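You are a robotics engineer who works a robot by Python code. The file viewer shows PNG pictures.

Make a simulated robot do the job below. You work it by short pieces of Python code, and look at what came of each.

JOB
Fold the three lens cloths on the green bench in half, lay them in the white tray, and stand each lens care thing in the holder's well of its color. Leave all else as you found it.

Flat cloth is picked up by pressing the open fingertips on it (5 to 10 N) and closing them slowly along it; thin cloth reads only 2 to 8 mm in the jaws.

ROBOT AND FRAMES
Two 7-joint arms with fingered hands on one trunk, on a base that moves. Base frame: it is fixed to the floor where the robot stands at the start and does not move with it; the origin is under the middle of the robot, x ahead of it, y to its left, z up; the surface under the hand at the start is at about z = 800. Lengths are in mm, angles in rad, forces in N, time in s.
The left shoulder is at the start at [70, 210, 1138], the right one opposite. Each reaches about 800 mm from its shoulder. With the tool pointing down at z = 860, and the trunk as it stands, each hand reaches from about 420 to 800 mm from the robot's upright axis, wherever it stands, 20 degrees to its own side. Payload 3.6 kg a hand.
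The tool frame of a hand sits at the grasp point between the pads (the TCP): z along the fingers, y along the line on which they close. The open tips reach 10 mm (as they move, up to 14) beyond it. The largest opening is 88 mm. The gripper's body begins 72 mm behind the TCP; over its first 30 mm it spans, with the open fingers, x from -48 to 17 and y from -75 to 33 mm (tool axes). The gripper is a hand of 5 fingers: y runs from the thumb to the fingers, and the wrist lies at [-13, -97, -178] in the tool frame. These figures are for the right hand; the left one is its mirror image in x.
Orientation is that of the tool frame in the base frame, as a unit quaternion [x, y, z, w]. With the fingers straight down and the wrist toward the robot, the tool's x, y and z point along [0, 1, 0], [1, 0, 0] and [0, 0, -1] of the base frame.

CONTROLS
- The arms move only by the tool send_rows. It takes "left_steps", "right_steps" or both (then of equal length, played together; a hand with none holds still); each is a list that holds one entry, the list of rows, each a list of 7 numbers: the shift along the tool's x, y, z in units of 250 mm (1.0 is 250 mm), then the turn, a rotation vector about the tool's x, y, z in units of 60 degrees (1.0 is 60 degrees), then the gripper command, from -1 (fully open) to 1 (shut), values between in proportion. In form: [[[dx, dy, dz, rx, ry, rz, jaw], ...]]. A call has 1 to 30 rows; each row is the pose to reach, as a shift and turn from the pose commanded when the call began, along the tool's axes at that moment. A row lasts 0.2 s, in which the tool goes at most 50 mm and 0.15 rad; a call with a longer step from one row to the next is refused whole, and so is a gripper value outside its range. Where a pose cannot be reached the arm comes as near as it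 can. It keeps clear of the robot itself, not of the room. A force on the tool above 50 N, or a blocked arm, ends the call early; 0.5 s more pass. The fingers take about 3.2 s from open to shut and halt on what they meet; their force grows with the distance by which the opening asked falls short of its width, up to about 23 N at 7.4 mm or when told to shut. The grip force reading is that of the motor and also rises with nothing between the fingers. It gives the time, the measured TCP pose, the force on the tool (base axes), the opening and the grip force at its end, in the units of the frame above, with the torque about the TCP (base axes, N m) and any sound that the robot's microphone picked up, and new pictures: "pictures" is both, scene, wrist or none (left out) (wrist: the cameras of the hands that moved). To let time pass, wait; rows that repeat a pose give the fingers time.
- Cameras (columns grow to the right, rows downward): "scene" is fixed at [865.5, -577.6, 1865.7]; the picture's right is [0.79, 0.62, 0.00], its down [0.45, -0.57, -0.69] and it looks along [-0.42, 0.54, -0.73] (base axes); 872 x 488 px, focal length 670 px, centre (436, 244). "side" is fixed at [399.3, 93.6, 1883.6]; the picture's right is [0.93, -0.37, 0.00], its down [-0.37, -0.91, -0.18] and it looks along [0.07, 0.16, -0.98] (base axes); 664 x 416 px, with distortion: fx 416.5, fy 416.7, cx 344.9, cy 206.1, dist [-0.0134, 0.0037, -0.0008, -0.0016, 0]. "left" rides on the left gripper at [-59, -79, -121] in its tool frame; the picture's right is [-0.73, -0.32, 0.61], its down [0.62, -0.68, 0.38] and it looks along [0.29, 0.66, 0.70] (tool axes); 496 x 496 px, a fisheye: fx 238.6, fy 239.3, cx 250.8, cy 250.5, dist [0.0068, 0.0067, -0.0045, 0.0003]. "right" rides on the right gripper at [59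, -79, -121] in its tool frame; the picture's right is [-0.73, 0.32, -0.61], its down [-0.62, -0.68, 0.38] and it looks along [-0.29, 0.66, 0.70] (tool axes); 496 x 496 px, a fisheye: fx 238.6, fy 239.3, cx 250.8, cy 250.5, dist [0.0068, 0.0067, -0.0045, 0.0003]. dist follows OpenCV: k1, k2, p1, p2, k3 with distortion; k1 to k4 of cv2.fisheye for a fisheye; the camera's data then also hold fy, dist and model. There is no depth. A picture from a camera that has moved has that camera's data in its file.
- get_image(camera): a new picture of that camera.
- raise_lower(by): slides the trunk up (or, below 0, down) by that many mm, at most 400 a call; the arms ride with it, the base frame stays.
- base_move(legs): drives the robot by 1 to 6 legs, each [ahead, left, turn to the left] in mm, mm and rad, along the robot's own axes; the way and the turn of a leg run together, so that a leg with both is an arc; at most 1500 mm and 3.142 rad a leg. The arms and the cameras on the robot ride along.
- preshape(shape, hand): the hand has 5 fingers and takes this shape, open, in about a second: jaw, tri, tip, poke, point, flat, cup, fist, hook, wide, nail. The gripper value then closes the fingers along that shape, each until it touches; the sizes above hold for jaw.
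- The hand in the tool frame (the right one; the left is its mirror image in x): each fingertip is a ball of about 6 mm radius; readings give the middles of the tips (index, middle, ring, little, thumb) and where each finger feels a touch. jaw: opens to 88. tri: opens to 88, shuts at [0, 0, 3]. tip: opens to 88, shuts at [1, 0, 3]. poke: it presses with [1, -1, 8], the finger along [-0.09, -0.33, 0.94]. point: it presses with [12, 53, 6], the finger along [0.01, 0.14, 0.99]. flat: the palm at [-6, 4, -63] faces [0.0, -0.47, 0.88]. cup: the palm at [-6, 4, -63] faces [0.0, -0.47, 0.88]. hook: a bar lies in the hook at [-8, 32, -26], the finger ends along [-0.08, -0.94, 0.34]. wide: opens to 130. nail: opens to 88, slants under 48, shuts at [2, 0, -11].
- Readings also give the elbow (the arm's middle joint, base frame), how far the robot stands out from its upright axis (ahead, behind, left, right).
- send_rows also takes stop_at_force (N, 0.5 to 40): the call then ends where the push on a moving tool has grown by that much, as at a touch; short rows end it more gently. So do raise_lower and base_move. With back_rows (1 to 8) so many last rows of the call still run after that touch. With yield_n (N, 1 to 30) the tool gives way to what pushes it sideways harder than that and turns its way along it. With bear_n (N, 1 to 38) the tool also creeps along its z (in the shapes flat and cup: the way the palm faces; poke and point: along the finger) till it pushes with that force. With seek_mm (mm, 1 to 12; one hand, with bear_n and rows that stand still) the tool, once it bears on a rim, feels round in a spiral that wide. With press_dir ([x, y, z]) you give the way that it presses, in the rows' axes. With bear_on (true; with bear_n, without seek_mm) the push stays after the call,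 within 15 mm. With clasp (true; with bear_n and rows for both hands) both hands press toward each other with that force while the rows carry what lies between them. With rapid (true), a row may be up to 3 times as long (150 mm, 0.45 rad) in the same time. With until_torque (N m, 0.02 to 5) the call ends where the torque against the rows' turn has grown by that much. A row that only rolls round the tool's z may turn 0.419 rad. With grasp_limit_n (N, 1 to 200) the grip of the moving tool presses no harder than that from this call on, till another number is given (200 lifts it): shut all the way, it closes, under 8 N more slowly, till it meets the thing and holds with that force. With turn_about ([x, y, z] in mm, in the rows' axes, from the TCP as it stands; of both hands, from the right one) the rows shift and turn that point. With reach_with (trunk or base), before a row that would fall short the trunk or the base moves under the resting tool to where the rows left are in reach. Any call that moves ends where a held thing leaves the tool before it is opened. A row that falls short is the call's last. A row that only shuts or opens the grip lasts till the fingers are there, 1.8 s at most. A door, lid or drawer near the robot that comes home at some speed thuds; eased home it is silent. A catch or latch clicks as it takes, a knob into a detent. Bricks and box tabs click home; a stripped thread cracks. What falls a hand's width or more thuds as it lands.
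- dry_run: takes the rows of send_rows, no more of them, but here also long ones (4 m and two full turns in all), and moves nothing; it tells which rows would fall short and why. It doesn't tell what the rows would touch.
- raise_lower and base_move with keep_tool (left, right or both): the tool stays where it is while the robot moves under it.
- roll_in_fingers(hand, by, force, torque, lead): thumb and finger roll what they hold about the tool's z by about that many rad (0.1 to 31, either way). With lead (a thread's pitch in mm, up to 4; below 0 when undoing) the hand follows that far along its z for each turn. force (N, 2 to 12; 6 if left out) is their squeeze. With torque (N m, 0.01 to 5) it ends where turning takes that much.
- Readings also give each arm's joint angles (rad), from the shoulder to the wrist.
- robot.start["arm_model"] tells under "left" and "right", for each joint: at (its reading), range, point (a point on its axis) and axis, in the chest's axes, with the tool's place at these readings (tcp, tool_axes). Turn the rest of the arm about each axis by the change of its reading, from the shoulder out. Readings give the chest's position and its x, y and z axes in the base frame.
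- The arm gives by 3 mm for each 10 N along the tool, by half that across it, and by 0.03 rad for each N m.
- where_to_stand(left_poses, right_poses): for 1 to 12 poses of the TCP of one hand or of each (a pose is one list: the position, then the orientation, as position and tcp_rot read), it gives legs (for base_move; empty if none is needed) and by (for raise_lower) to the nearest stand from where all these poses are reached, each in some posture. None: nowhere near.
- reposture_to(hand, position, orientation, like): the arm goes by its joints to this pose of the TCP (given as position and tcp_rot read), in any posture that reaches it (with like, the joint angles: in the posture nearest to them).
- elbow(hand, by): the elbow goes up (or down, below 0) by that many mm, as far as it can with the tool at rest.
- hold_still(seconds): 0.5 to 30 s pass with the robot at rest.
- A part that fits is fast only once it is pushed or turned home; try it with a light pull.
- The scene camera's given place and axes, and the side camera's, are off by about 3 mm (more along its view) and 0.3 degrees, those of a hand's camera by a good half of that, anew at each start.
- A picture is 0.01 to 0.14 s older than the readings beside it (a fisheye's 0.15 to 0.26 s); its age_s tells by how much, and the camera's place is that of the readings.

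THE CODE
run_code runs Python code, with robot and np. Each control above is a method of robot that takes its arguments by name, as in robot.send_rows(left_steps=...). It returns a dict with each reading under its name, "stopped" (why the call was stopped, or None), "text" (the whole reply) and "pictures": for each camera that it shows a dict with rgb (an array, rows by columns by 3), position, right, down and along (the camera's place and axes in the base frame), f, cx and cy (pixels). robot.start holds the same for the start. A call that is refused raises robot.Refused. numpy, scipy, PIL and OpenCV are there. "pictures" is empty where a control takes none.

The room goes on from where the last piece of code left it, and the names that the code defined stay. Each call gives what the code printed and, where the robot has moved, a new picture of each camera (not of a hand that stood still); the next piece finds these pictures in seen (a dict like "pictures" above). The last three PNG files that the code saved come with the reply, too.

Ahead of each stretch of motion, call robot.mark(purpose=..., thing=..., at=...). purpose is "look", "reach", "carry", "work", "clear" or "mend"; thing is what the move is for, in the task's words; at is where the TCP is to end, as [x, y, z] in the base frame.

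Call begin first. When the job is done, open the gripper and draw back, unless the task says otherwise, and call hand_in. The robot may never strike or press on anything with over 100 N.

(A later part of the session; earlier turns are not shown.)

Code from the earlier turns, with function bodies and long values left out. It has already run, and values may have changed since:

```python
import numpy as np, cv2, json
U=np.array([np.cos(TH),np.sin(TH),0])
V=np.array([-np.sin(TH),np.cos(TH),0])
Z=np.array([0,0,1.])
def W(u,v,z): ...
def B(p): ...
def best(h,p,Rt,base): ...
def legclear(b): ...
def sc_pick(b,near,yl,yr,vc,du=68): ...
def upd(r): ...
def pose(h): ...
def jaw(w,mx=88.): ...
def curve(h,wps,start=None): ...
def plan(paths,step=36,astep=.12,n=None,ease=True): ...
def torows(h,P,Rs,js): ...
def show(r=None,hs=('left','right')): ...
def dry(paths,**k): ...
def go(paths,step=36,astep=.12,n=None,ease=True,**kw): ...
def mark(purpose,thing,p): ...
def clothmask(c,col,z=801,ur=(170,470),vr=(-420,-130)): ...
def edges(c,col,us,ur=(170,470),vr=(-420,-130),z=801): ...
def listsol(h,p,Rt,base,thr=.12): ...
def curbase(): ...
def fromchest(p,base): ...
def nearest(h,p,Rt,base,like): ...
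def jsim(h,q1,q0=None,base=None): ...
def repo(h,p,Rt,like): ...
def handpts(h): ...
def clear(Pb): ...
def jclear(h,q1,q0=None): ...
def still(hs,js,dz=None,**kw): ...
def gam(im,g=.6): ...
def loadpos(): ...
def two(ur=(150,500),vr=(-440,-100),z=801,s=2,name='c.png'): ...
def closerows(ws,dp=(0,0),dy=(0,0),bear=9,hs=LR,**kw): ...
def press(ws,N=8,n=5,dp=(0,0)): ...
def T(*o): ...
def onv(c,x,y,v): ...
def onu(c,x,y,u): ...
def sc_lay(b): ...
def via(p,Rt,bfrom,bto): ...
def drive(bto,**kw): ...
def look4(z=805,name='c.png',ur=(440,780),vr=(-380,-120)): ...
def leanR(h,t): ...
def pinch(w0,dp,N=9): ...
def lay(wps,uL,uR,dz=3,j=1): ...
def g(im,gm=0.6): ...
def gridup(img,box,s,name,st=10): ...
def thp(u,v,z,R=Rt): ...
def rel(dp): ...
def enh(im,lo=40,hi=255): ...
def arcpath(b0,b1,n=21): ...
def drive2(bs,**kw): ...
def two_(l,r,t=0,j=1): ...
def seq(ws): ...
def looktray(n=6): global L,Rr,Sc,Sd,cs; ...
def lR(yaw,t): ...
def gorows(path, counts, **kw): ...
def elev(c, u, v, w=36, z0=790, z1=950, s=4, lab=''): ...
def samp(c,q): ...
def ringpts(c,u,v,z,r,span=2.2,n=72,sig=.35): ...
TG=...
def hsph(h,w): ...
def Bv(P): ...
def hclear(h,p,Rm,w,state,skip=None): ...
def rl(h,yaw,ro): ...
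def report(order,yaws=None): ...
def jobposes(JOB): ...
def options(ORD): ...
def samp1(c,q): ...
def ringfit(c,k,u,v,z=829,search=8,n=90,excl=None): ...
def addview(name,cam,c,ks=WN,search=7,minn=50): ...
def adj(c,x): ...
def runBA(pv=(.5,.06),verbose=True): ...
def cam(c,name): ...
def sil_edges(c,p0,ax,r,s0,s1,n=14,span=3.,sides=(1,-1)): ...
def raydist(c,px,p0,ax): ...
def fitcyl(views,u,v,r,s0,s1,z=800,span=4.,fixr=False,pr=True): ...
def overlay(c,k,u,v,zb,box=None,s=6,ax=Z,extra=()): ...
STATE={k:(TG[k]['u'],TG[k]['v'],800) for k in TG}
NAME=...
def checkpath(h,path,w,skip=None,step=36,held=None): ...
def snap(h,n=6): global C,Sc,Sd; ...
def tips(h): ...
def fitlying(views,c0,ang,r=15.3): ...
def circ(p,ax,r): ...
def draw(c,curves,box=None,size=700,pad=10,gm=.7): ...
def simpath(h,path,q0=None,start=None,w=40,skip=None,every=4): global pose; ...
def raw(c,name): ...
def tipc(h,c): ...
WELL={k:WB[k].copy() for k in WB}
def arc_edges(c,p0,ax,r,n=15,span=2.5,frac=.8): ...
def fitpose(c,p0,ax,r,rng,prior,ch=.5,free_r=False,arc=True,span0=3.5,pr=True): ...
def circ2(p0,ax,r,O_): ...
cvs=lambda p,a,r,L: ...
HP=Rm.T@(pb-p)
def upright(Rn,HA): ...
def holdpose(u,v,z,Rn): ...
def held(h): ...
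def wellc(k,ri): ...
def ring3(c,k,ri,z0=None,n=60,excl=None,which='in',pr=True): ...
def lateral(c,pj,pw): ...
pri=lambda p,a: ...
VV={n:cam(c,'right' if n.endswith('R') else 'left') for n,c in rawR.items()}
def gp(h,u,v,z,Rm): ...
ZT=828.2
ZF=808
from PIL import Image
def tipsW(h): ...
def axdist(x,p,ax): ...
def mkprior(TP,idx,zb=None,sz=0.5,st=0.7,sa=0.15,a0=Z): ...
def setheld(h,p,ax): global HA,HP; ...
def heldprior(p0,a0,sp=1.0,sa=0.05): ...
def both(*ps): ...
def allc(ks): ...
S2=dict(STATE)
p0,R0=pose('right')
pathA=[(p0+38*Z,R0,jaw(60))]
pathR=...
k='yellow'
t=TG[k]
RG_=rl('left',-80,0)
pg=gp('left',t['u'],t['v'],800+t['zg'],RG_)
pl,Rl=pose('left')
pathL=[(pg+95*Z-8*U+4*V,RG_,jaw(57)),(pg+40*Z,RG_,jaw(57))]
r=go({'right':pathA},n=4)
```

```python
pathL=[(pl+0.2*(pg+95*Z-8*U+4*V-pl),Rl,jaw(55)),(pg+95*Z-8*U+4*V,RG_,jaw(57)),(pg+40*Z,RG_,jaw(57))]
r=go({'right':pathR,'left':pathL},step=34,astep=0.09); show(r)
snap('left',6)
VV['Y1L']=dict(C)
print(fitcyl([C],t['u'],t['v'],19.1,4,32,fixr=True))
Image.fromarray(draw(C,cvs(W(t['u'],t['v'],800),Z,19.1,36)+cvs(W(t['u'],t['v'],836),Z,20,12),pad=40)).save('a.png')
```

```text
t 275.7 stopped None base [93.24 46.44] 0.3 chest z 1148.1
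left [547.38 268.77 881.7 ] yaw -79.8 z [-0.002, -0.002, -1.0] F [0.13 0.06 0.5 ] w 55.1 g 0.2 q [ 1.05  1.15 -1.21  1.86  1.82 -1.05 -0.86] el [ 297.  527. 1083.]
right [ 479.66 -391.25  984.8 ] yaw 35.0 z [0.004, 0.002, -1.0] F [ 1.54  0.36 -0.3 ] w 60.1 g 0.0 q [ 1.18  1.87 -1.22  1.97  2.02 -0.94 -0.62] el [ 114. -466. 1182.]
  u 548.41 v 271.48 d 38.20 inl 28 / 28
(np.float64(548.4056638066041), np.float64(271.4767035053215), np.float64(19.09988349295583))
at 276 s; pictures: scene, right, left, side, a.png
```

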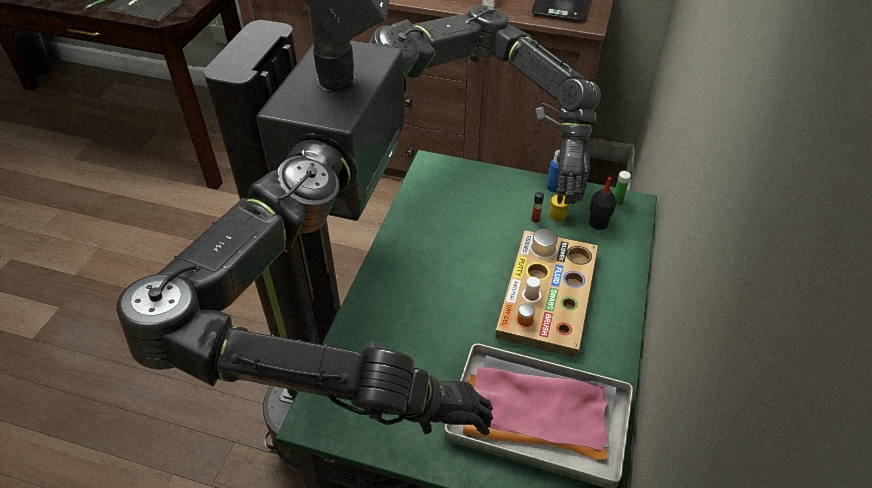

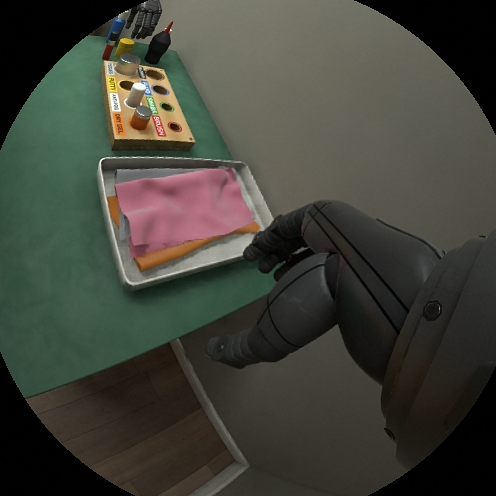

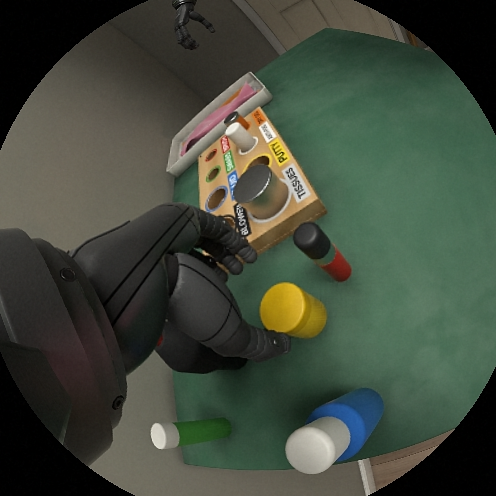

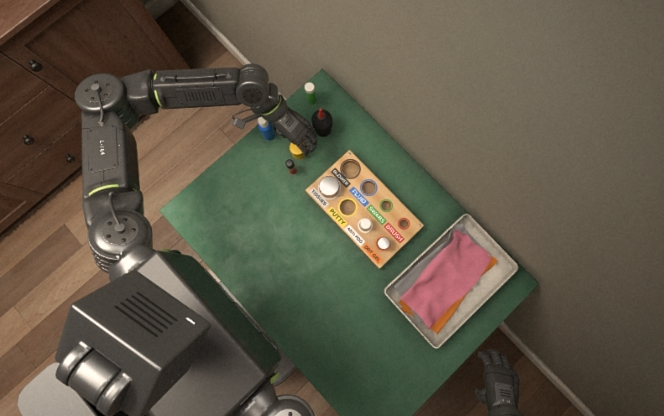

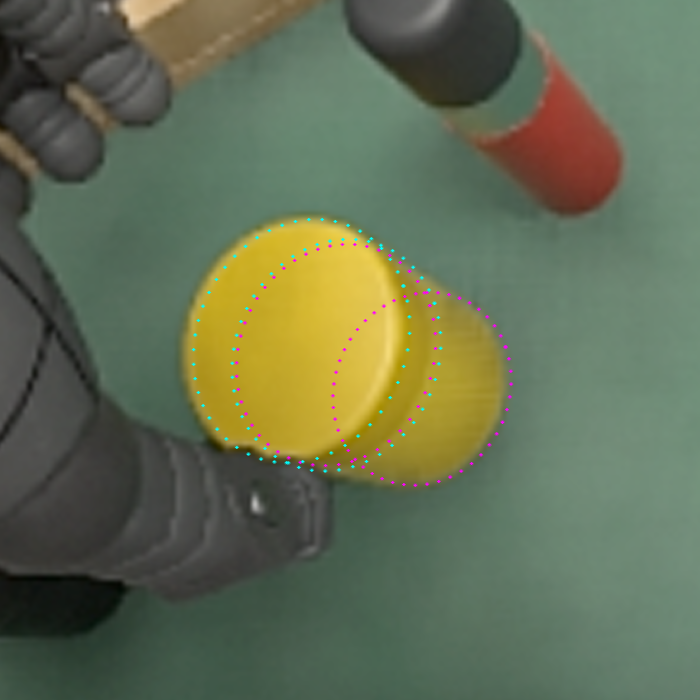

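```python
t['u'],t['v']=549.6,270.1; t['zg']=40; STATE[k]=(t['u'],t['v'],800)
pg=gp('left',t['u'],t['v'],800+t['zg'],RG_)
print(B(pg), hclear('left',pg,RG_,55,STATE,k))
r=go({'left':[(pg,RG_,None)]},n=8,stop_at_force=5)
show(r,hs=['left'])
if r['stopped'] is None:
    r=still(['left'],[jaw(t['d']-11)],grasp_limit_n=14)
    show(r,hs=['left']); print(r.get('left_touch'),r['left_fingertips'])
snap('left',6)
Image.fromarray(draw(C,cvs(W(t['u'],t['v'],800),Z,19.1,36)+cvs(W(t['u'],t['v'],836),Z,20,12),pad=40)).save('a.png')
```

```text
[547.72 269.26 843.  ] (np.float64(24.82884579298888), 'blue')
t 277.9 stopped None base [93.24 46.44] 0.3 chest z 1147.9
left [548.01 270.35 843.2 ] yaw -80.3 z [0.004, -0.0, -1.0] F [ 0.39 -0.37 -0.7 ] w 55.1 g 0.0 q [ 1.01  1.13 -1.27  1.81  1.8  -0.97 -0.93] el [ 298.  523. 1073.]
t 279.3 stopped None base [93.24 46.44] 0.3 chest z 1147.9
left [548.06 270.22 843.4 ] yaw -80.3 z [0.004, -0.0, -1.0] F [ 0.17 -0.39  0.5 ] w 34.6 g 11.3 q [ 1.01  1.13 -1.27  1.81  1.8  -0.97 -0.93] el [ 298.  523. 1073.]
[[-3.7, 20.2, 4.4], [8.2, 18.8, 3.7], None, None, [-0.6, -19.2, 3.5]] [[-5.6, 22.5, 4.3], [9.7, 23.6, 3.4], [23.0, 18.0, 0.1], [36.2, 19.8, -10.6], [0.9, -23.2, 1.6]]
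at 279 s; pictures: scene, left, side, a.png
```

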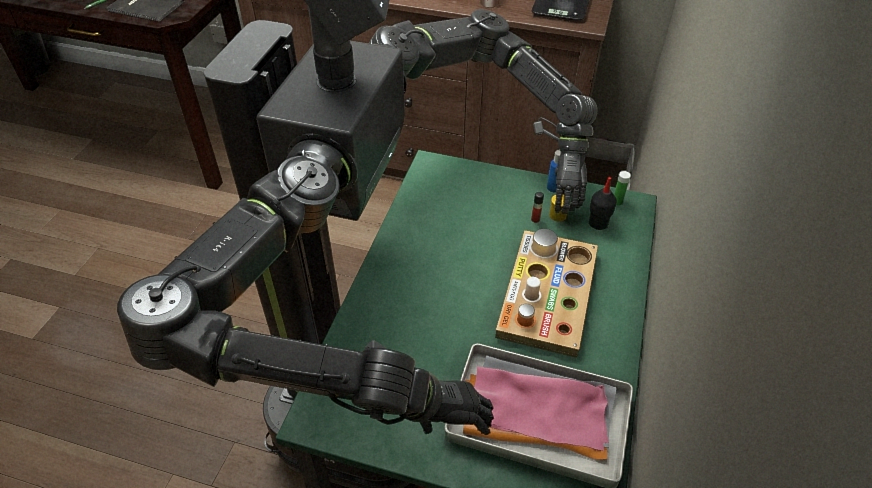

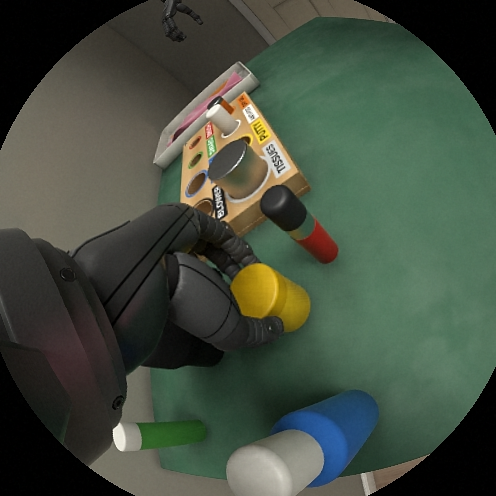

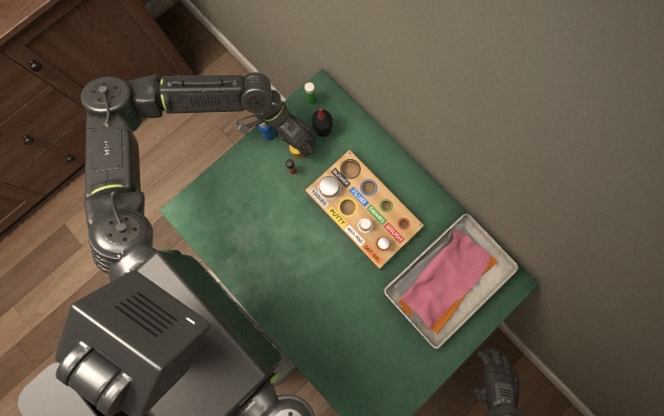

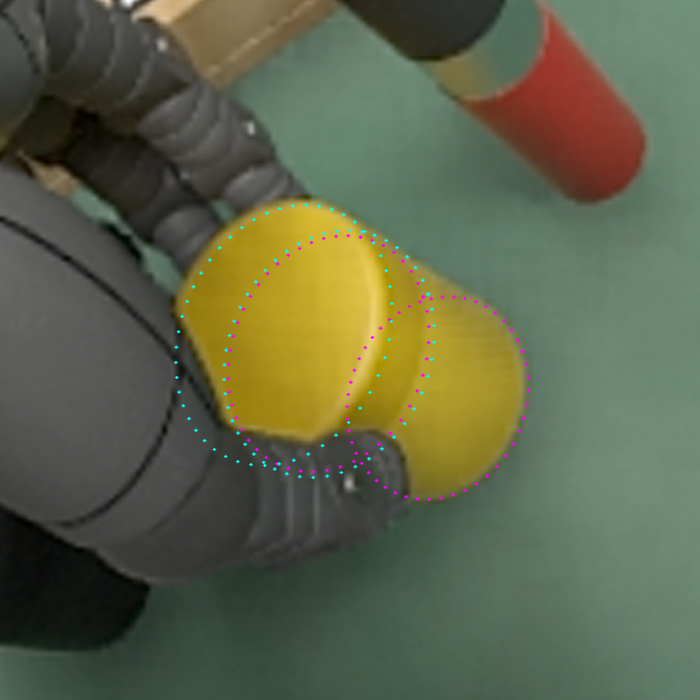

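```python
VV['Y2L']=dict(C)
TP=tipsW('left')
p,ax,rr=fitpose(C,W(t['u'],t['v'],800.5),Z,19.1,{1:(3,30),-1:(3,30)},mkprior(TP,[0,1,4],800.5,sa=0.02,st=0.8))
print([round(axdist(x,p,ax),1) for x in TP])
Image.fromarray(draw(C,cvs(p,ax,19.1,36)+cvs(p+36*ax,ax,20,12),pad=20)).save('a.png')
setheld('left',p,ax)
def heldclear(h,path,k,rad,ht,every=1):
    # clearance of the carried thing against the others, along straight pieces of the path
    from scipy.spatial.transform import Rotation as Ro, Slerp
    pc,Rc=pose(h); worst=(99,None,None)
    for (pp,Rm,_) in path:
        Rm=Rc if Rm is None else Rm
        sl=Slerp([0,1],Ro.from_matrix([Rc,Rm]))
        for s in np.linspace(0,1,15):
            b=B(pc+(pp-pc)*s+sl(s).as_matrix()@HP)
            for kk,(u,v,z) in STATE.items():
                if kk==k: continue
                for (a0,a1,r_) in TG[kk]['prof']:
                    dh=np.hypot(b[0]-u,b[1]-v)-r_-rad; dv=max(b[2]-(z+a1),(z+a0)-(b[2]+ht))
                    dd=max(dh,dv) if min(dh,dv)<0 else np.hypot(dh,dv)
                    if dd<worst[0]: worst=(round(dd,1),kk,b.round(0))
            dh=max(488-b[0],b[0]-645,-98-b[1],b[1]-175)-rad; dv=b[2]-ZT
            dd=max(dh,dv) if min(dh,dv)<0 else np.hypot(dh,dv)
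            if dd<worst[0]-1 and b[2]>ZT-40 and not (s==1 and pp is path[-1][0]): worst=(round(dd,1),'holder',b.round(0))
        pc,Rc=pp,Rm
    return worst
Rn=rl('left',-50,0)
pa,Rq=holdpose(*WELL[k],ZT+14,Rn)
p0,R0=pose('left')
path=[(p0+42*Z+1*U,R0,None),(p0+78*Z+6*U-50*V,rl('left',-72,0),None),(pa+38*Z+4*U+22*V,Rq,None),(pa+16*Z+2*V,Rq,None),(pa,Rq,None)]
print(simpath('left',path,w=36,skip=k,every=2))
print(heldclear('left',path,k,20,48))
print(dry({'left':path})['text'])
```

```text
base [549.88 269.97 800.53] axis [0.002, -0.001, 1.0] d 39.38 inl 35/44
[np.float64(23.1), np.float64(24.3), np.float64(27.4), np.float64(39.3), np.float64(23.8)]
HP [ 1.58  0.51 42.88] HA [ 0.01  0.   -1.  ]
0 [548. 270. 857.] [ 1.06  1.14 -1.29  1.82  1.82 -0.99 -0.92] m 0.42 dq 0.05 el [ 300.  524. 1079.] 22 black
2 [549. 270. 880.] [ 1.12  1.15 -1.3   1.85  1.84 -1.02 -0.89] m 0.39 dq 0.03 el [ 300.  526. 1090.] 29 red
4 [550. 264. 898.] [ 1.16  1.16 -1.3   1.88  1.83 -1.03 -0.8 ] m 0.38 dq 0.06 el [ 301.  527. 1096.] 35 red
6 [553. 243. 915.] [ 1.2   1.13 -1.29  1.93  1.77 -1.03 -0.64] m 0.39 dq 0.08 el [ 311.  522. 1098.] 46 red
8 [554. 219. 921.] [ 1.2   1.08 -1.28  1.97  1.68 -1.02 -0.48] m 0.40 dq 0.08 el [ 322.  515. 1095.] 47 red
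10 [553. 196. 922.] [ 1.19  1.04 -1.27  2.01  1.56 -1.   -0.3 ] m 0.41 dq 0.09 el [ 332.  507. 1089.] 51 red
12 [551. 172. 922.] [ 1.18  0.98 -1.26  2.05  1.43 -1.01 -0.11] m 0.40 dq 0.10 el [ 343.  497. 1082.] 55 silver
14 [548. 146. 923.] [ 1.17  0.92 -1.26  2.09  1.31 -1.04  0.08] m 0.38 dq 0.09 el [ 357.  484. 1075.] 55 silver
16 [545. 122. 923.] [ 1.17  0.85 -1.26  2.12  1.18 -1.08  0.26] m 0.34 dq 0.09 el [ 371.  469. 1068.] 56 silver
18 [541. 100. 923.] [ 1.16  0.78 -1.27  2.14  1.08 -1.13  0.42] m 0.28 dq 0.08 el [ 384.  453. 1062.] 57 silver
20 [538.  81. 919.] [ 1.15  0.72 -1.28  2.14  1.   -1.17  0.51] m 0.24 dq 0.03 el [ 393.  438. 1053.] 54 silver
22 [536.  69. 897.] [ 1.1   0.68 -1.29  2.12  0.92 -1.16  0.52] m 0.25 dq 0.03 el [ 394.  428. 1038.] 34 white
23 [536.  68. 885.] [ 1.07  0.67 -1.3   2.1   0.89 -1.15  0.52] m 0.27 dq 0.03 el [ 392.  426. 1031.] 27 white
min clear 21.9 ('black', array([548., 270., 857.])) min margin 0.24
[ 1.07  0.67 -1.3   2.1   0.89 -1.15  0.52]
(np.float64(15.1), 'holder', array([537.,  69., 843.]))
rows 10 every row is in reach
left fingertips at the last pose, as now bent (base frame): [[491.0, 244.0, 881.0], [498.0, 257.0, 881.0], [500.0, 271.0, 884.0], [508.0, 282.0, 894.0], [453.0, 271.0, 882.0]]
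every row is in reach
left fingertips at the last pose, as now bent (base frame): [[491.0, 244.0, 881.0], [498.0, 257.0, 881.0], [500.0, 271.0, 884.0], [508.0, 282.0, 894.0], [453.0, 271.0, 882.0]]
at 279 s; pictures: scene, side, a.png
```

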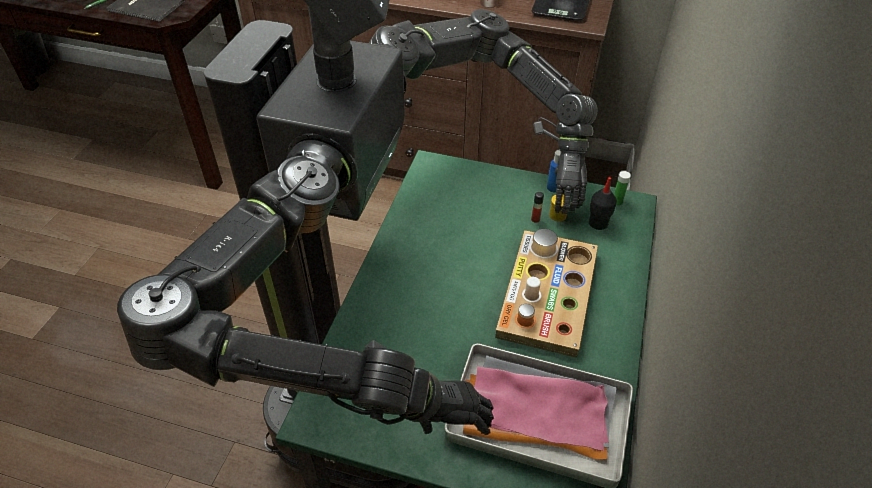

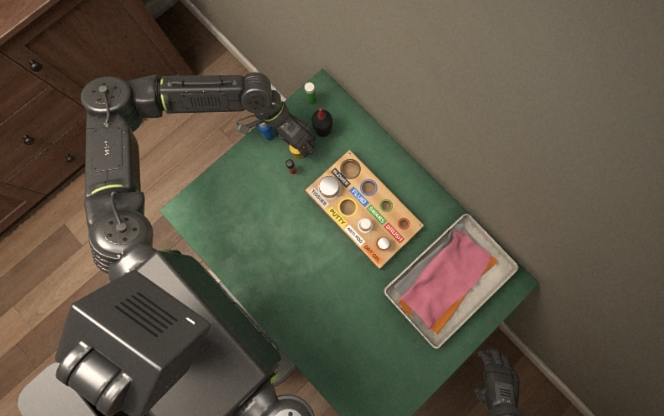

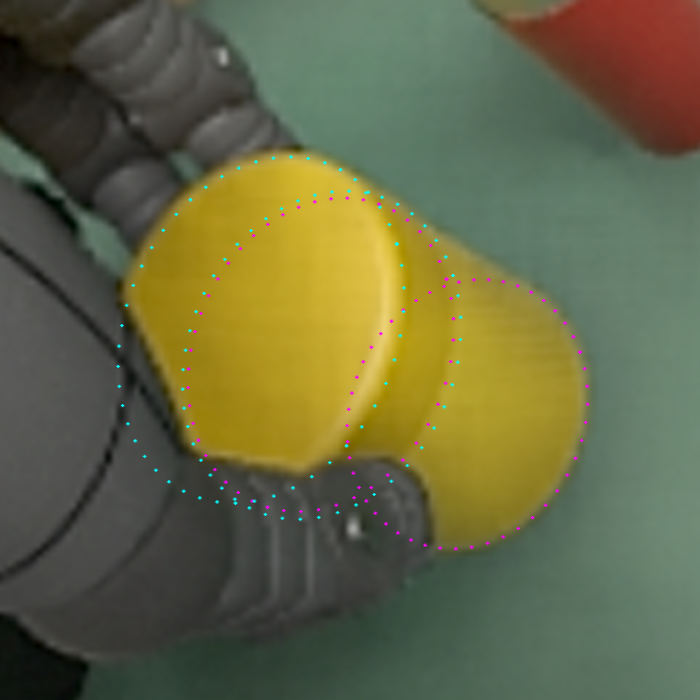

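```python
pf,_=holdpose(*WELL[k],ZF,Rn)
mark('carry',NAME[k],pf)
r=go({'left':path},step=22,astep=0.07)
show(r,hs=['left']); print(r['left_touch'],r['left_fingertips'])
snap('left',8)
ph,ah=held('left')
print('pred',B(ph),ah)
TP=tipsW('left')
p,ax,_=fitpose(C,ph,ah,19.3,{1:(3,30),-1:(3,30)},both(heldprior(ph,ah,1.0,0.03),mkprior(TP,[0,1,4],None,st=1.0,sa=1)))
print(WELL[k])
o=ring3(C,k,20)
Image.fromarray(draw(C,cvs(p,ax,19.3,36)+wellc(k,20),pad=20,size=900)).save('a.png')
```

```text
t 282.8 stopped None base [93.24 46.44] 0.3 chest z 1147.1
left [535.42  66.89 884.3 ] yaw -50.0 z [0.002, 0.0, -1.0] F [ 0.24  0.34 -0.3 ] w 32.3 g 10.8 q [ 1.16  0.69 -1.4   2.11  0.91 -1.09  0.58] el [ 398.  431. 1050.]
[[-3.7, 19.8, 3.6], [8.1, 18.3, 3.7], None, None, [-0.2, -20.0, 2.9]] [[-5.6, 22.5, 4.3], [9.7, 23.6, 3.4], [22.7, 17.2, -0.3], [35.7, 18.6, -10.2], [-0.7, -24.2, 1.9]]
pred [537.05  67.54 841.42] [0. 0. 1.]
  base [536.38  68.81 841.15] axis [0.024, 0.001, 1.0] d 38.61 inl 26/42
[537.36  68.45]
  ring 537.02 69.19 828.19 r 20.27 27 / 31
at 283 s; pictures: scene, left, side, a.png
```

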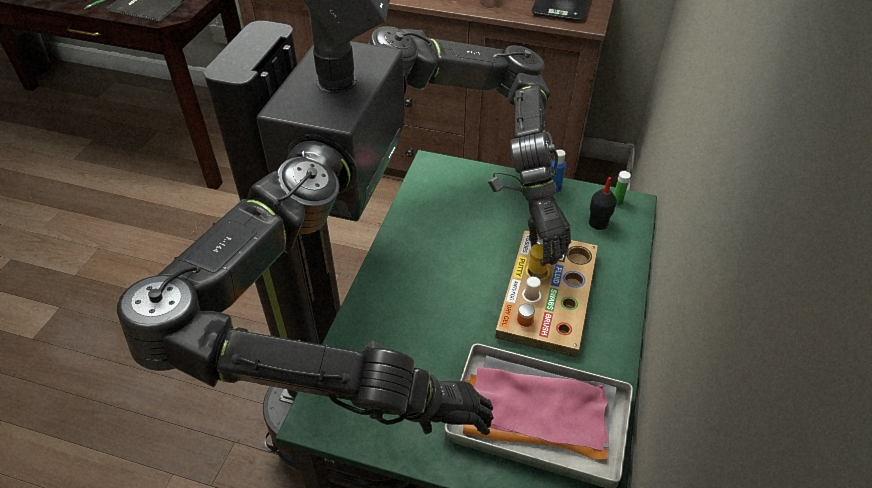

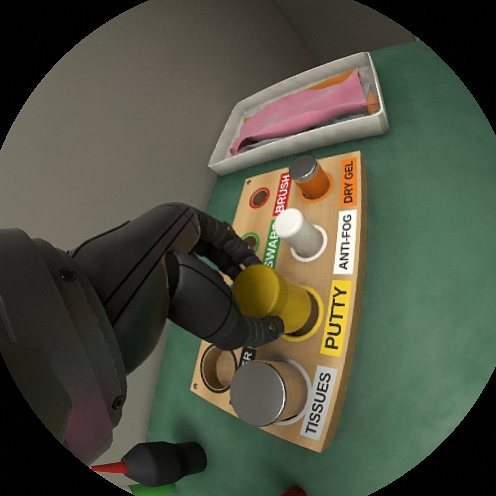

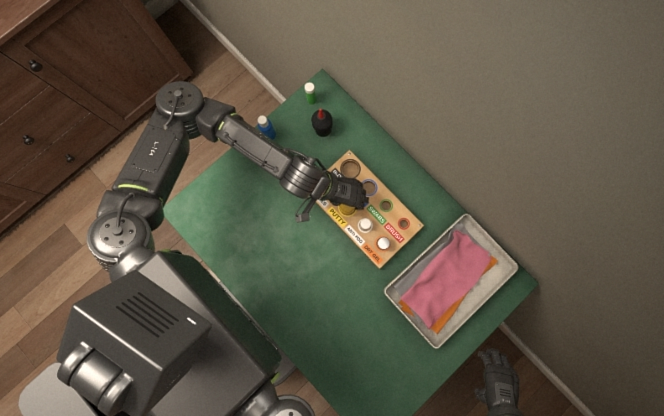

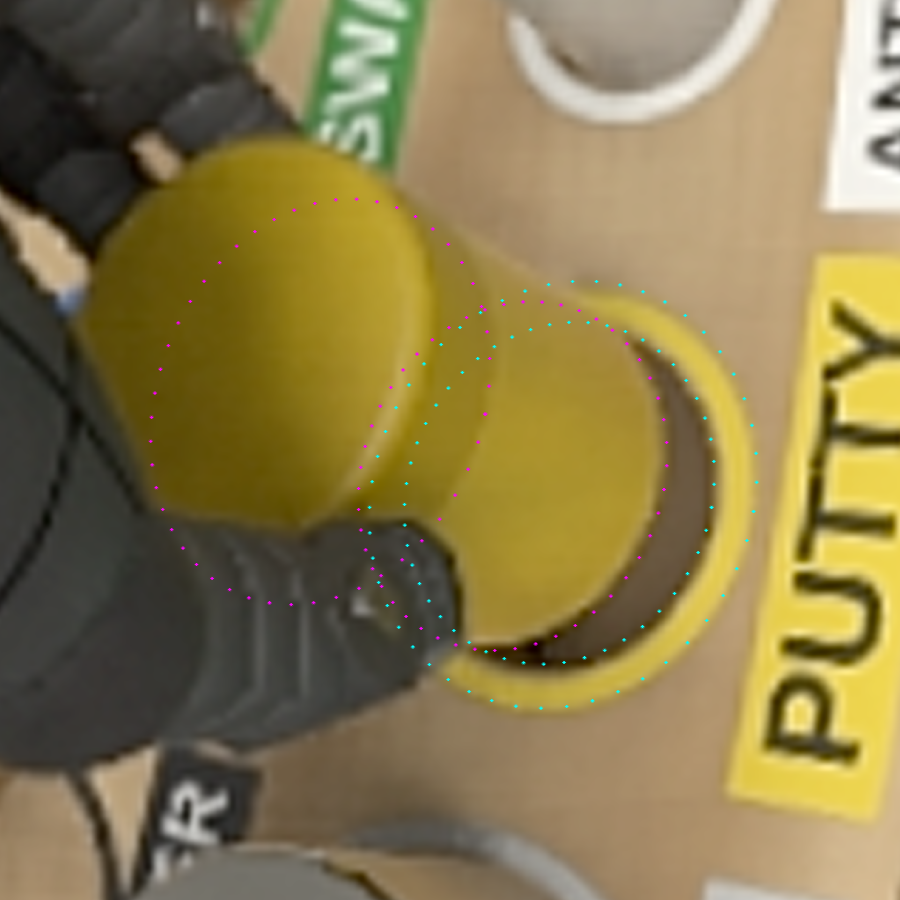

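```python
a=draw(C,cvs(ph,ah,19.1,36)+cvs(ph+36*ah,ah,20,12)+[circ(W(537.02,69.19,828.19),Z,20.27)],pad=12,size=800)
y=C['rgb'].astype(float); 
C2=dict(C); ch=(y[...,0]+y[...,1])/2-y[...,2]; ch=ch/(y.mean(2)+8); C2['rgb']=np.clip(np.dstack([ch]*3)*190,0,255)
b=draw(C2,cvs(ph,ah,19.1,36)+cvs(ph+36*ah,ah,20,12),pad=12,size=800,gm=1.0)
Image.fromarray(np.hstack([a,b])).save('a.png')
```

```text
at 283 s; pictures: a.png
```

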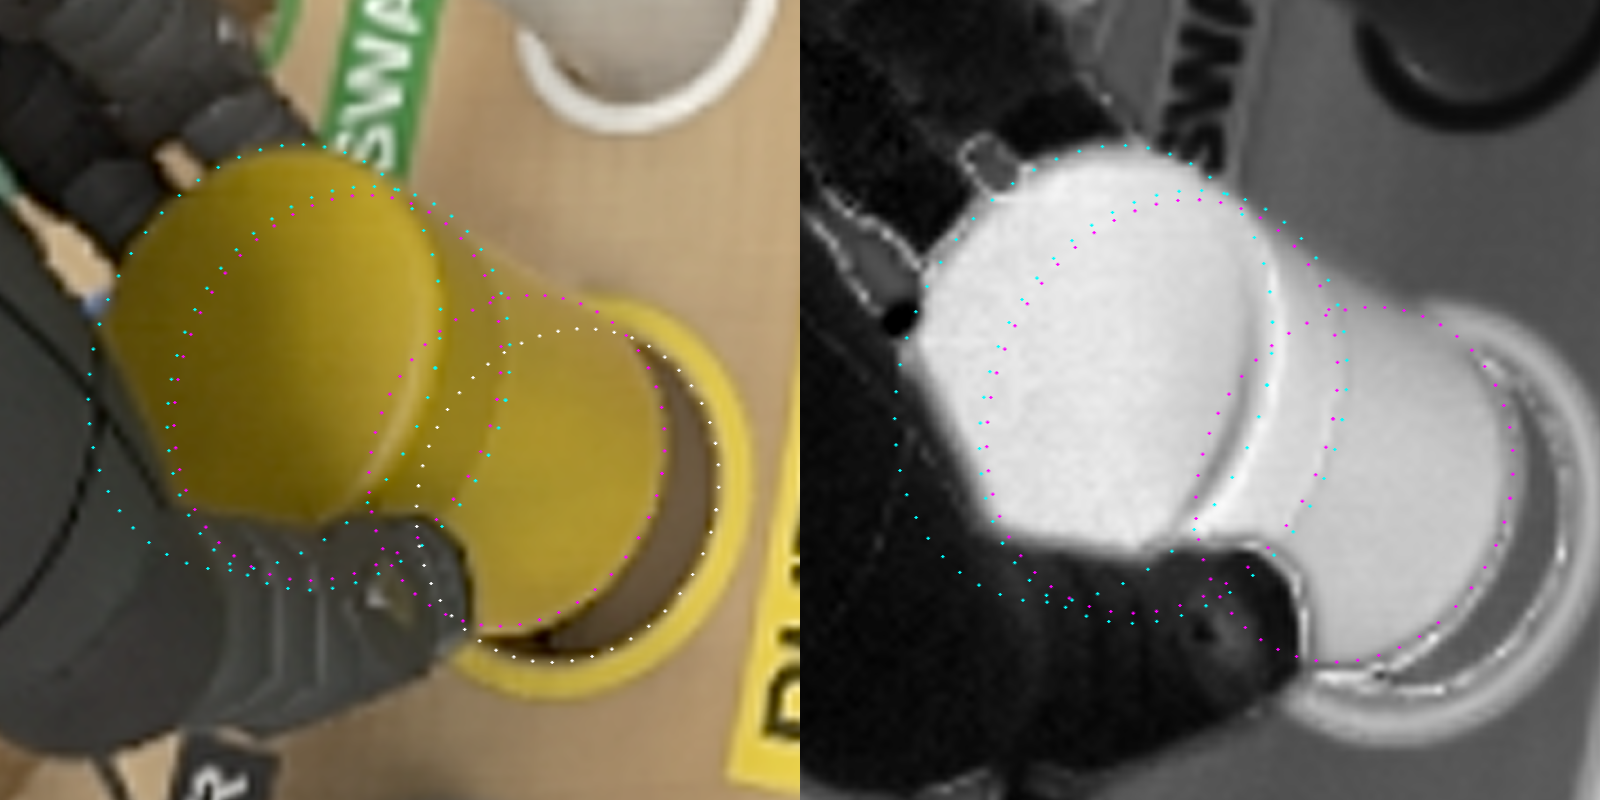

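```python
setheld('left',W(537.05,68.1,841.4),Z)
p0,R0=pose('left')
dl=0.0*U+1.1*V
r=go({'left':[(p0+dl-9*Z,R0,None),(p0+dl-(841.4-ZF+0.5)*Z,R0,None)]},n=10,ease=False,stop_at_force=4)
show(r,hs=['left'])
snap('left',4)
ph,ah=held('left'); print('pred base',B(ph))
Image.fromarray(draw(C,cvs(ph+36*ah,ah,20,12)+wellc(k,20),pad=30)).save('a.png')
```

```text
HP [ 1.95  0.08 42.9 ] HA [ 0.  0. -1.]
t 285.1 stopped None base [93.24 46.44] 0.3 chest z 1147.2
left [535.33  68.01 851.5 ] yaw -50.0 z [0.002, 0.0, -1.0] F [1.15 0.73 3.3 ] w 32.7 g 11.0 q [ 1.09  0.68 -1.43  2.08  0.84 -1.03  0.56] el [ 391.  430. 1033.]
pred base [536.95  69.21 808.6 ]
at 285 s; pictures: scene, left, side, a.png
```

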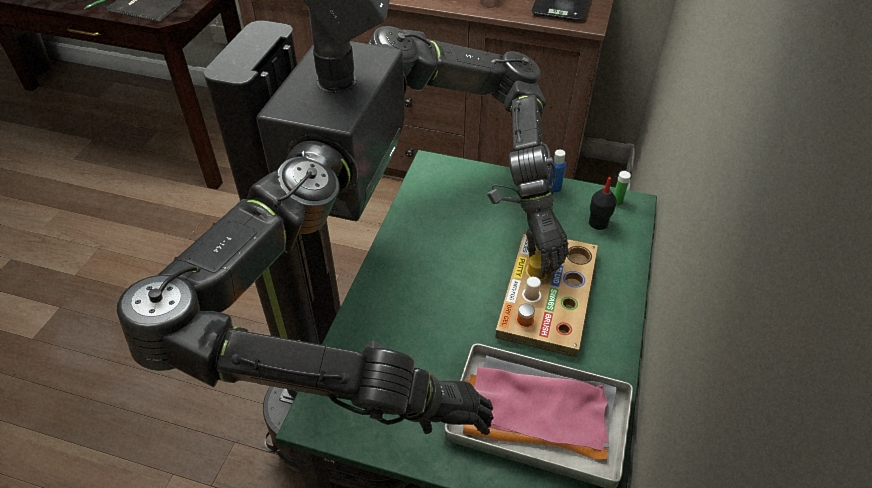

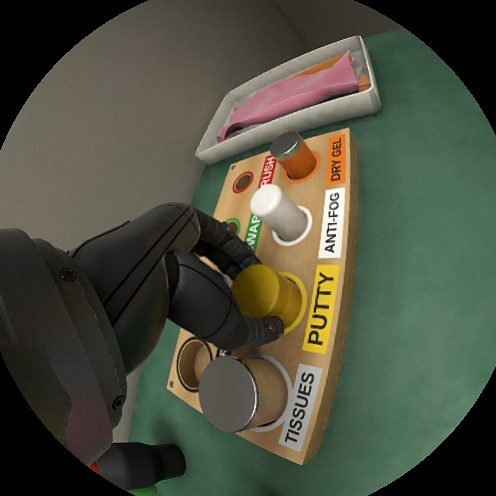

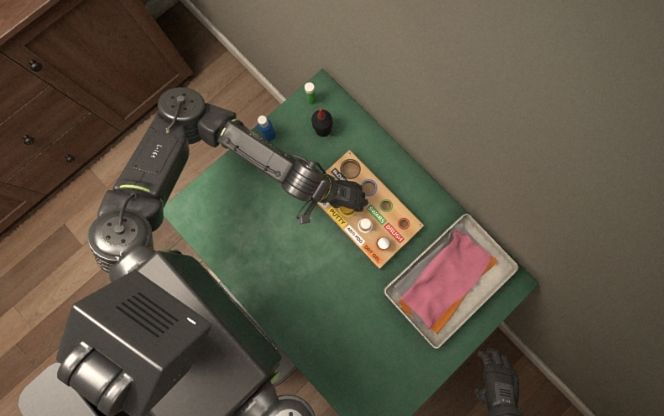

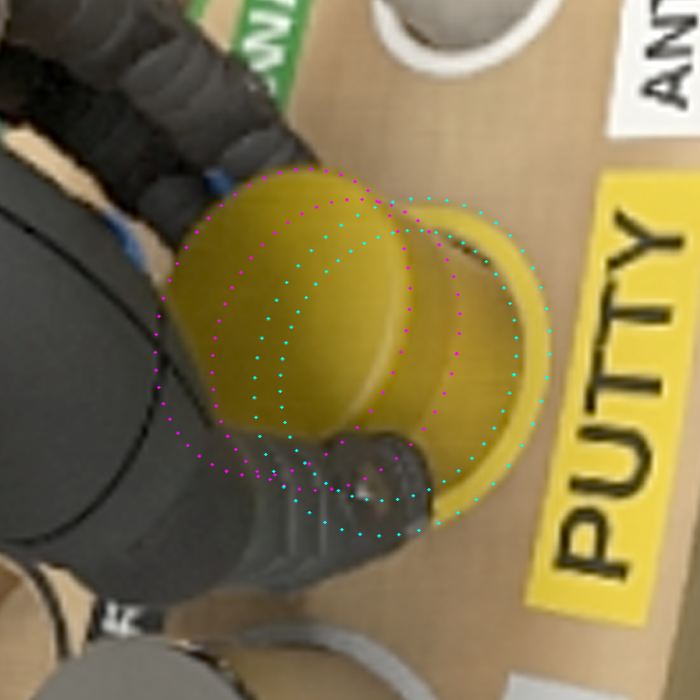

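```python
STATE['yellow']=(*WELL['yellow'],ZF)
p0,R0=pose('left')
print([hclear('left',p0,R0,w,STATE,'yellow') for w in (33,45,50,55)])
k='red'; t=TG[k]
print(fitcyl([VV[x] for x in ['S1R','S2R','S3R','Y1L','Y2L']],t['u'],t['v'],9.6,6,38))
print(fitcyl([VV[x] for x in ['Y1L','Y2L']],t['u'],t['v'],9.7,6,38,fixr=True))
RG_=rl('left',-85,0); pg=gp('left',t['u'],t['v'],800+t['zg'],RG_)
pathA=[(p0+38*Z,R0,jaw(50))]
path=[(p0+62*Z+30*V-5*U,rl('left',-55,0),jaw(47)),(pg+58*Z-40*V+5*U,rl('left',-81,0),jaw(38)),(pg+36*Z,RG_,jaw(38))]
print(simpath('left',pathA+path,w=50,skip=None,every=2))
print(dry({'left':pathA+path})['text'])
```

```text
[(np.float64(12.814455624153766), 'holder'), (np.float64(12.820599464413931), 'holder'), (np.float64(12.823159397855648), 'holder'), (np.float64(12.825719331297364), 'holder')]
  u 502.91 v 243.42 d 19.76 inl 89 / 139
(np.float64(502.9130204600087), np.float64(243.41912988472913), np.float64(9.881169705936205))
  u 503.31 v 245.44 d 19.40 inl 28 / 56
(np.float64(503.3085436009945), np.float64(245.44298903767046), np.float64(9.698059315344416))
0 [535.  68. 862.] [ 1.11  0.69 -1.42  2.08  0.87 -1.05  0.56] m 0.36 dq 0.03 el [ 393.  429. 1038.] 5 yellow
2 [535.  68. 882.] [ 1.16  0.69 -1.41  2.1   0.91 -1.08  0.57] m 0.33 dq 0.02 el [ 397.  430. 1049.] 19 yellow
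4 [534.  74. 900.] [ 1.2   0.72 -1.4   2.12  0.99 -1.08  0.52] m 0.33 dq 0.05 el [ 397.  437. 1062.] 35 yellow
6 [530.  97. 913.] [ 1.24  0.81 -1.39  2.15  1.1  -1.05  0.41] m 0.36 dq 0.06 el [ 384.  458. 1076.] 47 silver
8 [526. 119. 918.] [ 1.26  0.89 -1.39  2.16  1.23 -1.    0.23] m 0.35 dq 0.10 el [ 369.  476. 1085.] 51 silver
10 [520. 142. 921.] [ 1.27  0.97 -1.39  2.16  1.38 -0.96  0.02] m 0.35 dq 0.11 el [ 352.  493. 1094.] 54 silver
12 [514. 167. 924.] [ 1.29  1.04 -1.4   2.15  1.53 -0.95 -0.21] m 0.36 dq 0.11 el [ 335.  507. 1102.] 51 red
14 [508. 190. 925.] [ 1.31  1.11 -1.42  2.13  1.68 -0.96 -0.43] m 0.38 dq 0.11 el [ 320.  518. 1109.] 40 red
16 [505. 212. 923.] [ 1.32  1.16 -1.43  2.1   1.79 -0.99 -0.61] m 0.41 dq 0.07 el [ 307.  526. 1114.] 37 red
18 [502. 233. 911.] [ 1.29  1.21 -1.45  2.08  1.84 -0.99 -0.74] m 0.42 dq 0.07 el [ 294.  533. 1113.] 26 red
19 [501. 243. 903.] [ 1.28  1.22 -1.45  2.06  1.86 -0.99 -0.81] m 0.42 dq 0.07 el [ 288.  535. 1112.] 24 red
min clear 4.8 ('yellow', array([535.,  68., 862.])) min margin 0.32
[ 1.28  1.22 -1.45  2.06  1.86 -0.99 -0.81]
rows 12 every row is in reach
left fingertips at the last pose, as now bent (base frame): [[382.0, 388.0, 899.0], [394.0, 394.0, 899.0], [404.0, 406.0, 902.0], [417.0, 410.0, 912.0], [365.0, 432.0, 900.0]]
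every row is in reach
left fingertips at the last pose, as now bent (base frame): [[382.0, 388.0, 899.0], [394.0, 394.0, 899.0], [404.0, 406.0, 902.0], [417.0, 410.0, 912.0], [365.0, 432.0, 900.0]]
at 285 s; pictures: scene, side
```

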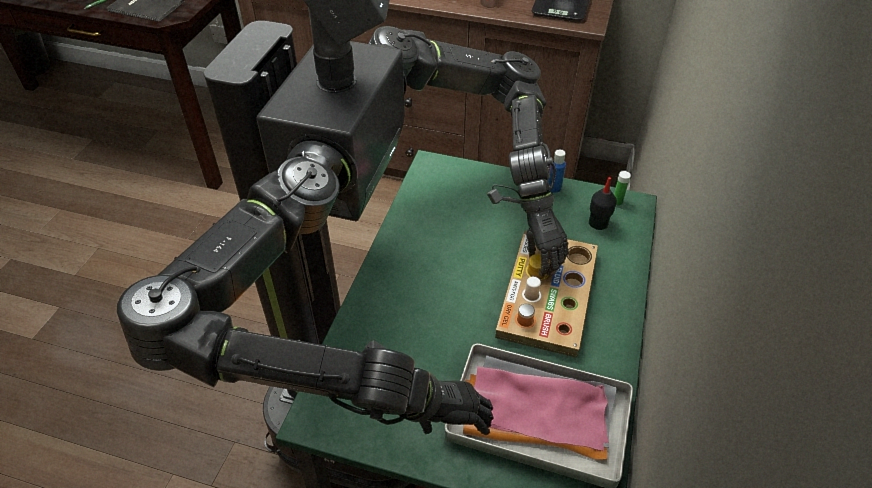

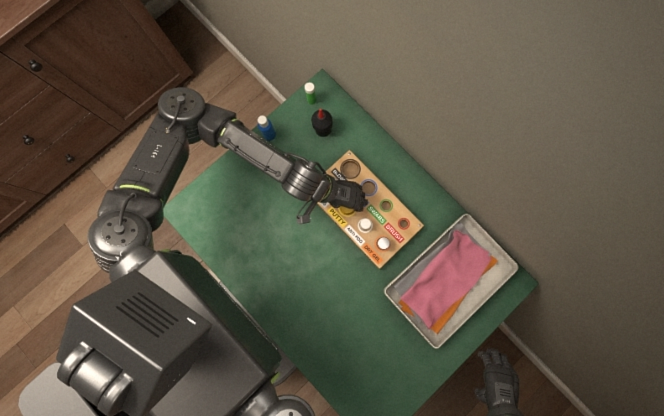

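```python
mark('clear',NAME['yellow'],p0+38*Z)
r=still(['left'],[jaw(52)]); show(r,hs=['left'])
pathA=[(p0+38*Z,R0,jaw(52))]
r=go({'left':pathA},n=4); show(r,hs=['left'])
mark('reach',NAME[k],pg)
r=go({'left':path},step=22,astep=0.08); show(r,hs=['left'])
snap('left',6); VV['R1L']=dict(C)
print(fitcyl([C],t['u'],t['v'],9.7,6,38,fixr=True))
print(tips('left'))
Image.fromarray(draw(C,cvs(W(t['u'],t['v'],800),Z,9.6,40)+cvs(W(t['u'],t['v'],850),Z,10,28),pad=40)).save('a.png')
```

```text
t 286.3 stopped None base [93.24 46.44] 0.3 chest z 1147.1
left [535.22  67.73 850.3 ] yaw -50.0 z [0.002, 0.0, -1.0] F [0.35 0.08 0.4 ] w 51.2 g 0.1 q [ 1.09  0.68 -1.43  2.07  0.83 -1.03  0.57] el [ 391.  430. 1033.]
t 287.5 stopped None base [93.24 46.44] 0.3 chest z 1147.1
left [535.42  67.97 889.1 ] yaw -50.0 z [0.002, 0.0, -1.0] F [ 0.13  0.06 -0.2 ] w 51.5 g 0.1 q [ 1.16  0.69 -1.38  2.12  0.92 -1.1   0.57] el [ 398.  432. 1050.]
t 290.5 stopped None base [93.24 46.44] 0.3 chest z 1147.2
left [500.17 244.33 903.8 ] yaw -85.1 z [-0.001, 0.004, -1.0] F [ 0.09 -0.58  0.5 ] w 37.3 g 0.1 q [ 1.15  1.22 -1.3   2.07  1.82 -1.04 -0.79] el [ 285.  536. 1100.]
  u 503.15 v 243.55 d 19.40 inl 25 / 27
(np.float64(503.14740394266954), np.float64(243.5464746992231), np.float64(9.69980735259919))
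[[496.51 220.15 899.1 ]
 [511.57 220.13 900.58]
 [525.43 220.   902.46]
 [537.48 218.87 914.14]
 [498.07 271.17 900.12]]
at 290 s; pictures: scene, left, side, a.png
```

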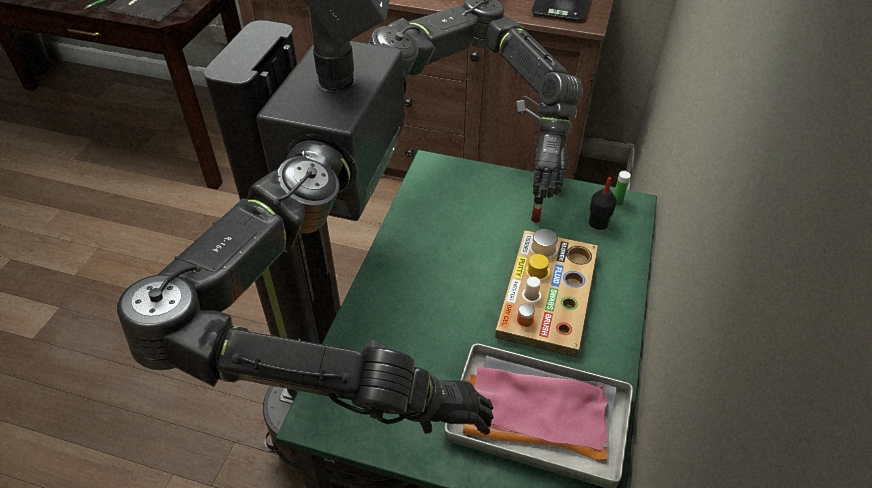

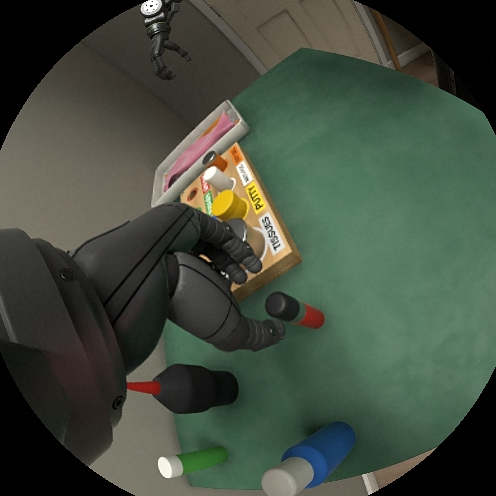

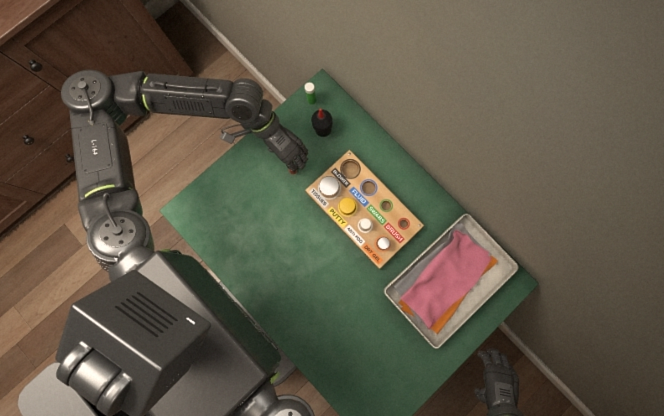

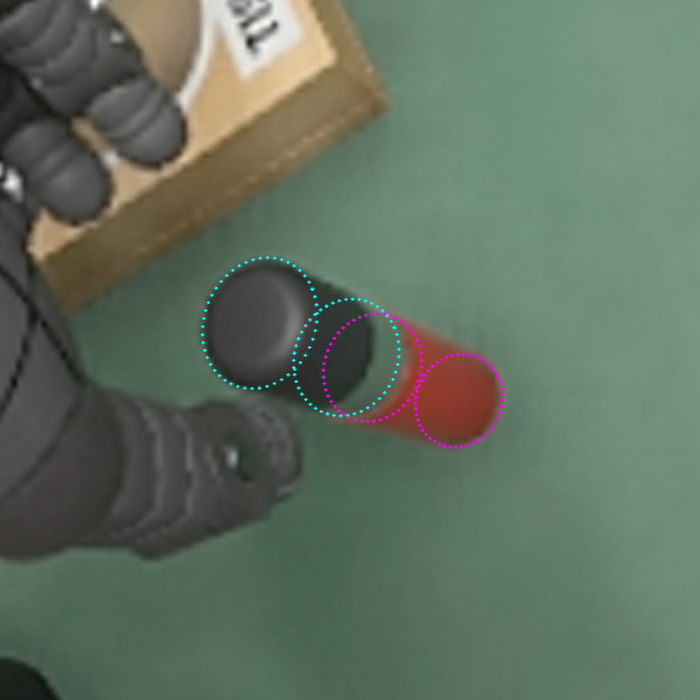

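```python
t['u'],t['v']=502.9,243.7; STATE[k]=(t['u'],t['v'],800)
pg=gp('left',t['u'],t['v'],800+t['zg'],RG_)
r=go({'left':[(pg,RG_,None)]},n=8,stop_at_force=5)
show(r,hs=['left']); print(B(pg)); print(tips('left'))
if r['stopped'] is None:
    r=still(['left'],[jaw(7)],grasp_limit_n=12)
    show(r,hs=['left']); print(r.get('left_touch'),r['left_fingertips'])
snap('left',6)
Image.fromarray(draw(C,cvs(W(t['u'],t['v'],800),Z,9.6,40)+cvs(W(t['u'],t['v'],850),Z,10,28),pad=40)).save('a.png')
```

```text
t 292.8 stopped None base [93.24 46.44] 0.3 chest z 1147.1
left [501.36 242.46 867.7 ] yaw -85.0 z [-0.001, 0.004, -1.0] F [0.17 0.15 0.3 ] w 37.3 g 0.0 q [ 1.08  1.19 -1.33  2.03  1.77 -0.98 -0.83] el [ 288.  532. 1087.]
[500.95 243.03 867.  ]
[[497.75 218.28 863.  ]
 [512.81 218.28 864.48]
 [526.67 218.18 866.36]
 [538.73 217.08 878.04]
 [499.21 269.29 864.02]]
t 294.2 stopped None base [93.24 46.44] 0.3 chest z 1147.1
left [501.33 242.37 867.7 ] yaw -85.0 z [-0.001, 0.004, -1.0] F [0.07 0.19 0.6 ] w 13.5 g 8.1 q [ 1.08  1.19 -1.33  2.03  1.77 -0.98 -0.83] el [ 288.  532. 1087.]
[[-4.6, 9.2, 4.6], [6.6, 9.4, 2.7], None, None, [1.1, -9.4, 1.7]] [[-5.4, 11.8, 3.8], [8.2, 12.5, 2.7], [22.1, 5.8, -0.2], [35.7, 8.7, -9.7], [0.0, -13.9, 2.2]]
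at 294 s; pictures: scene, left, side, a.png
```

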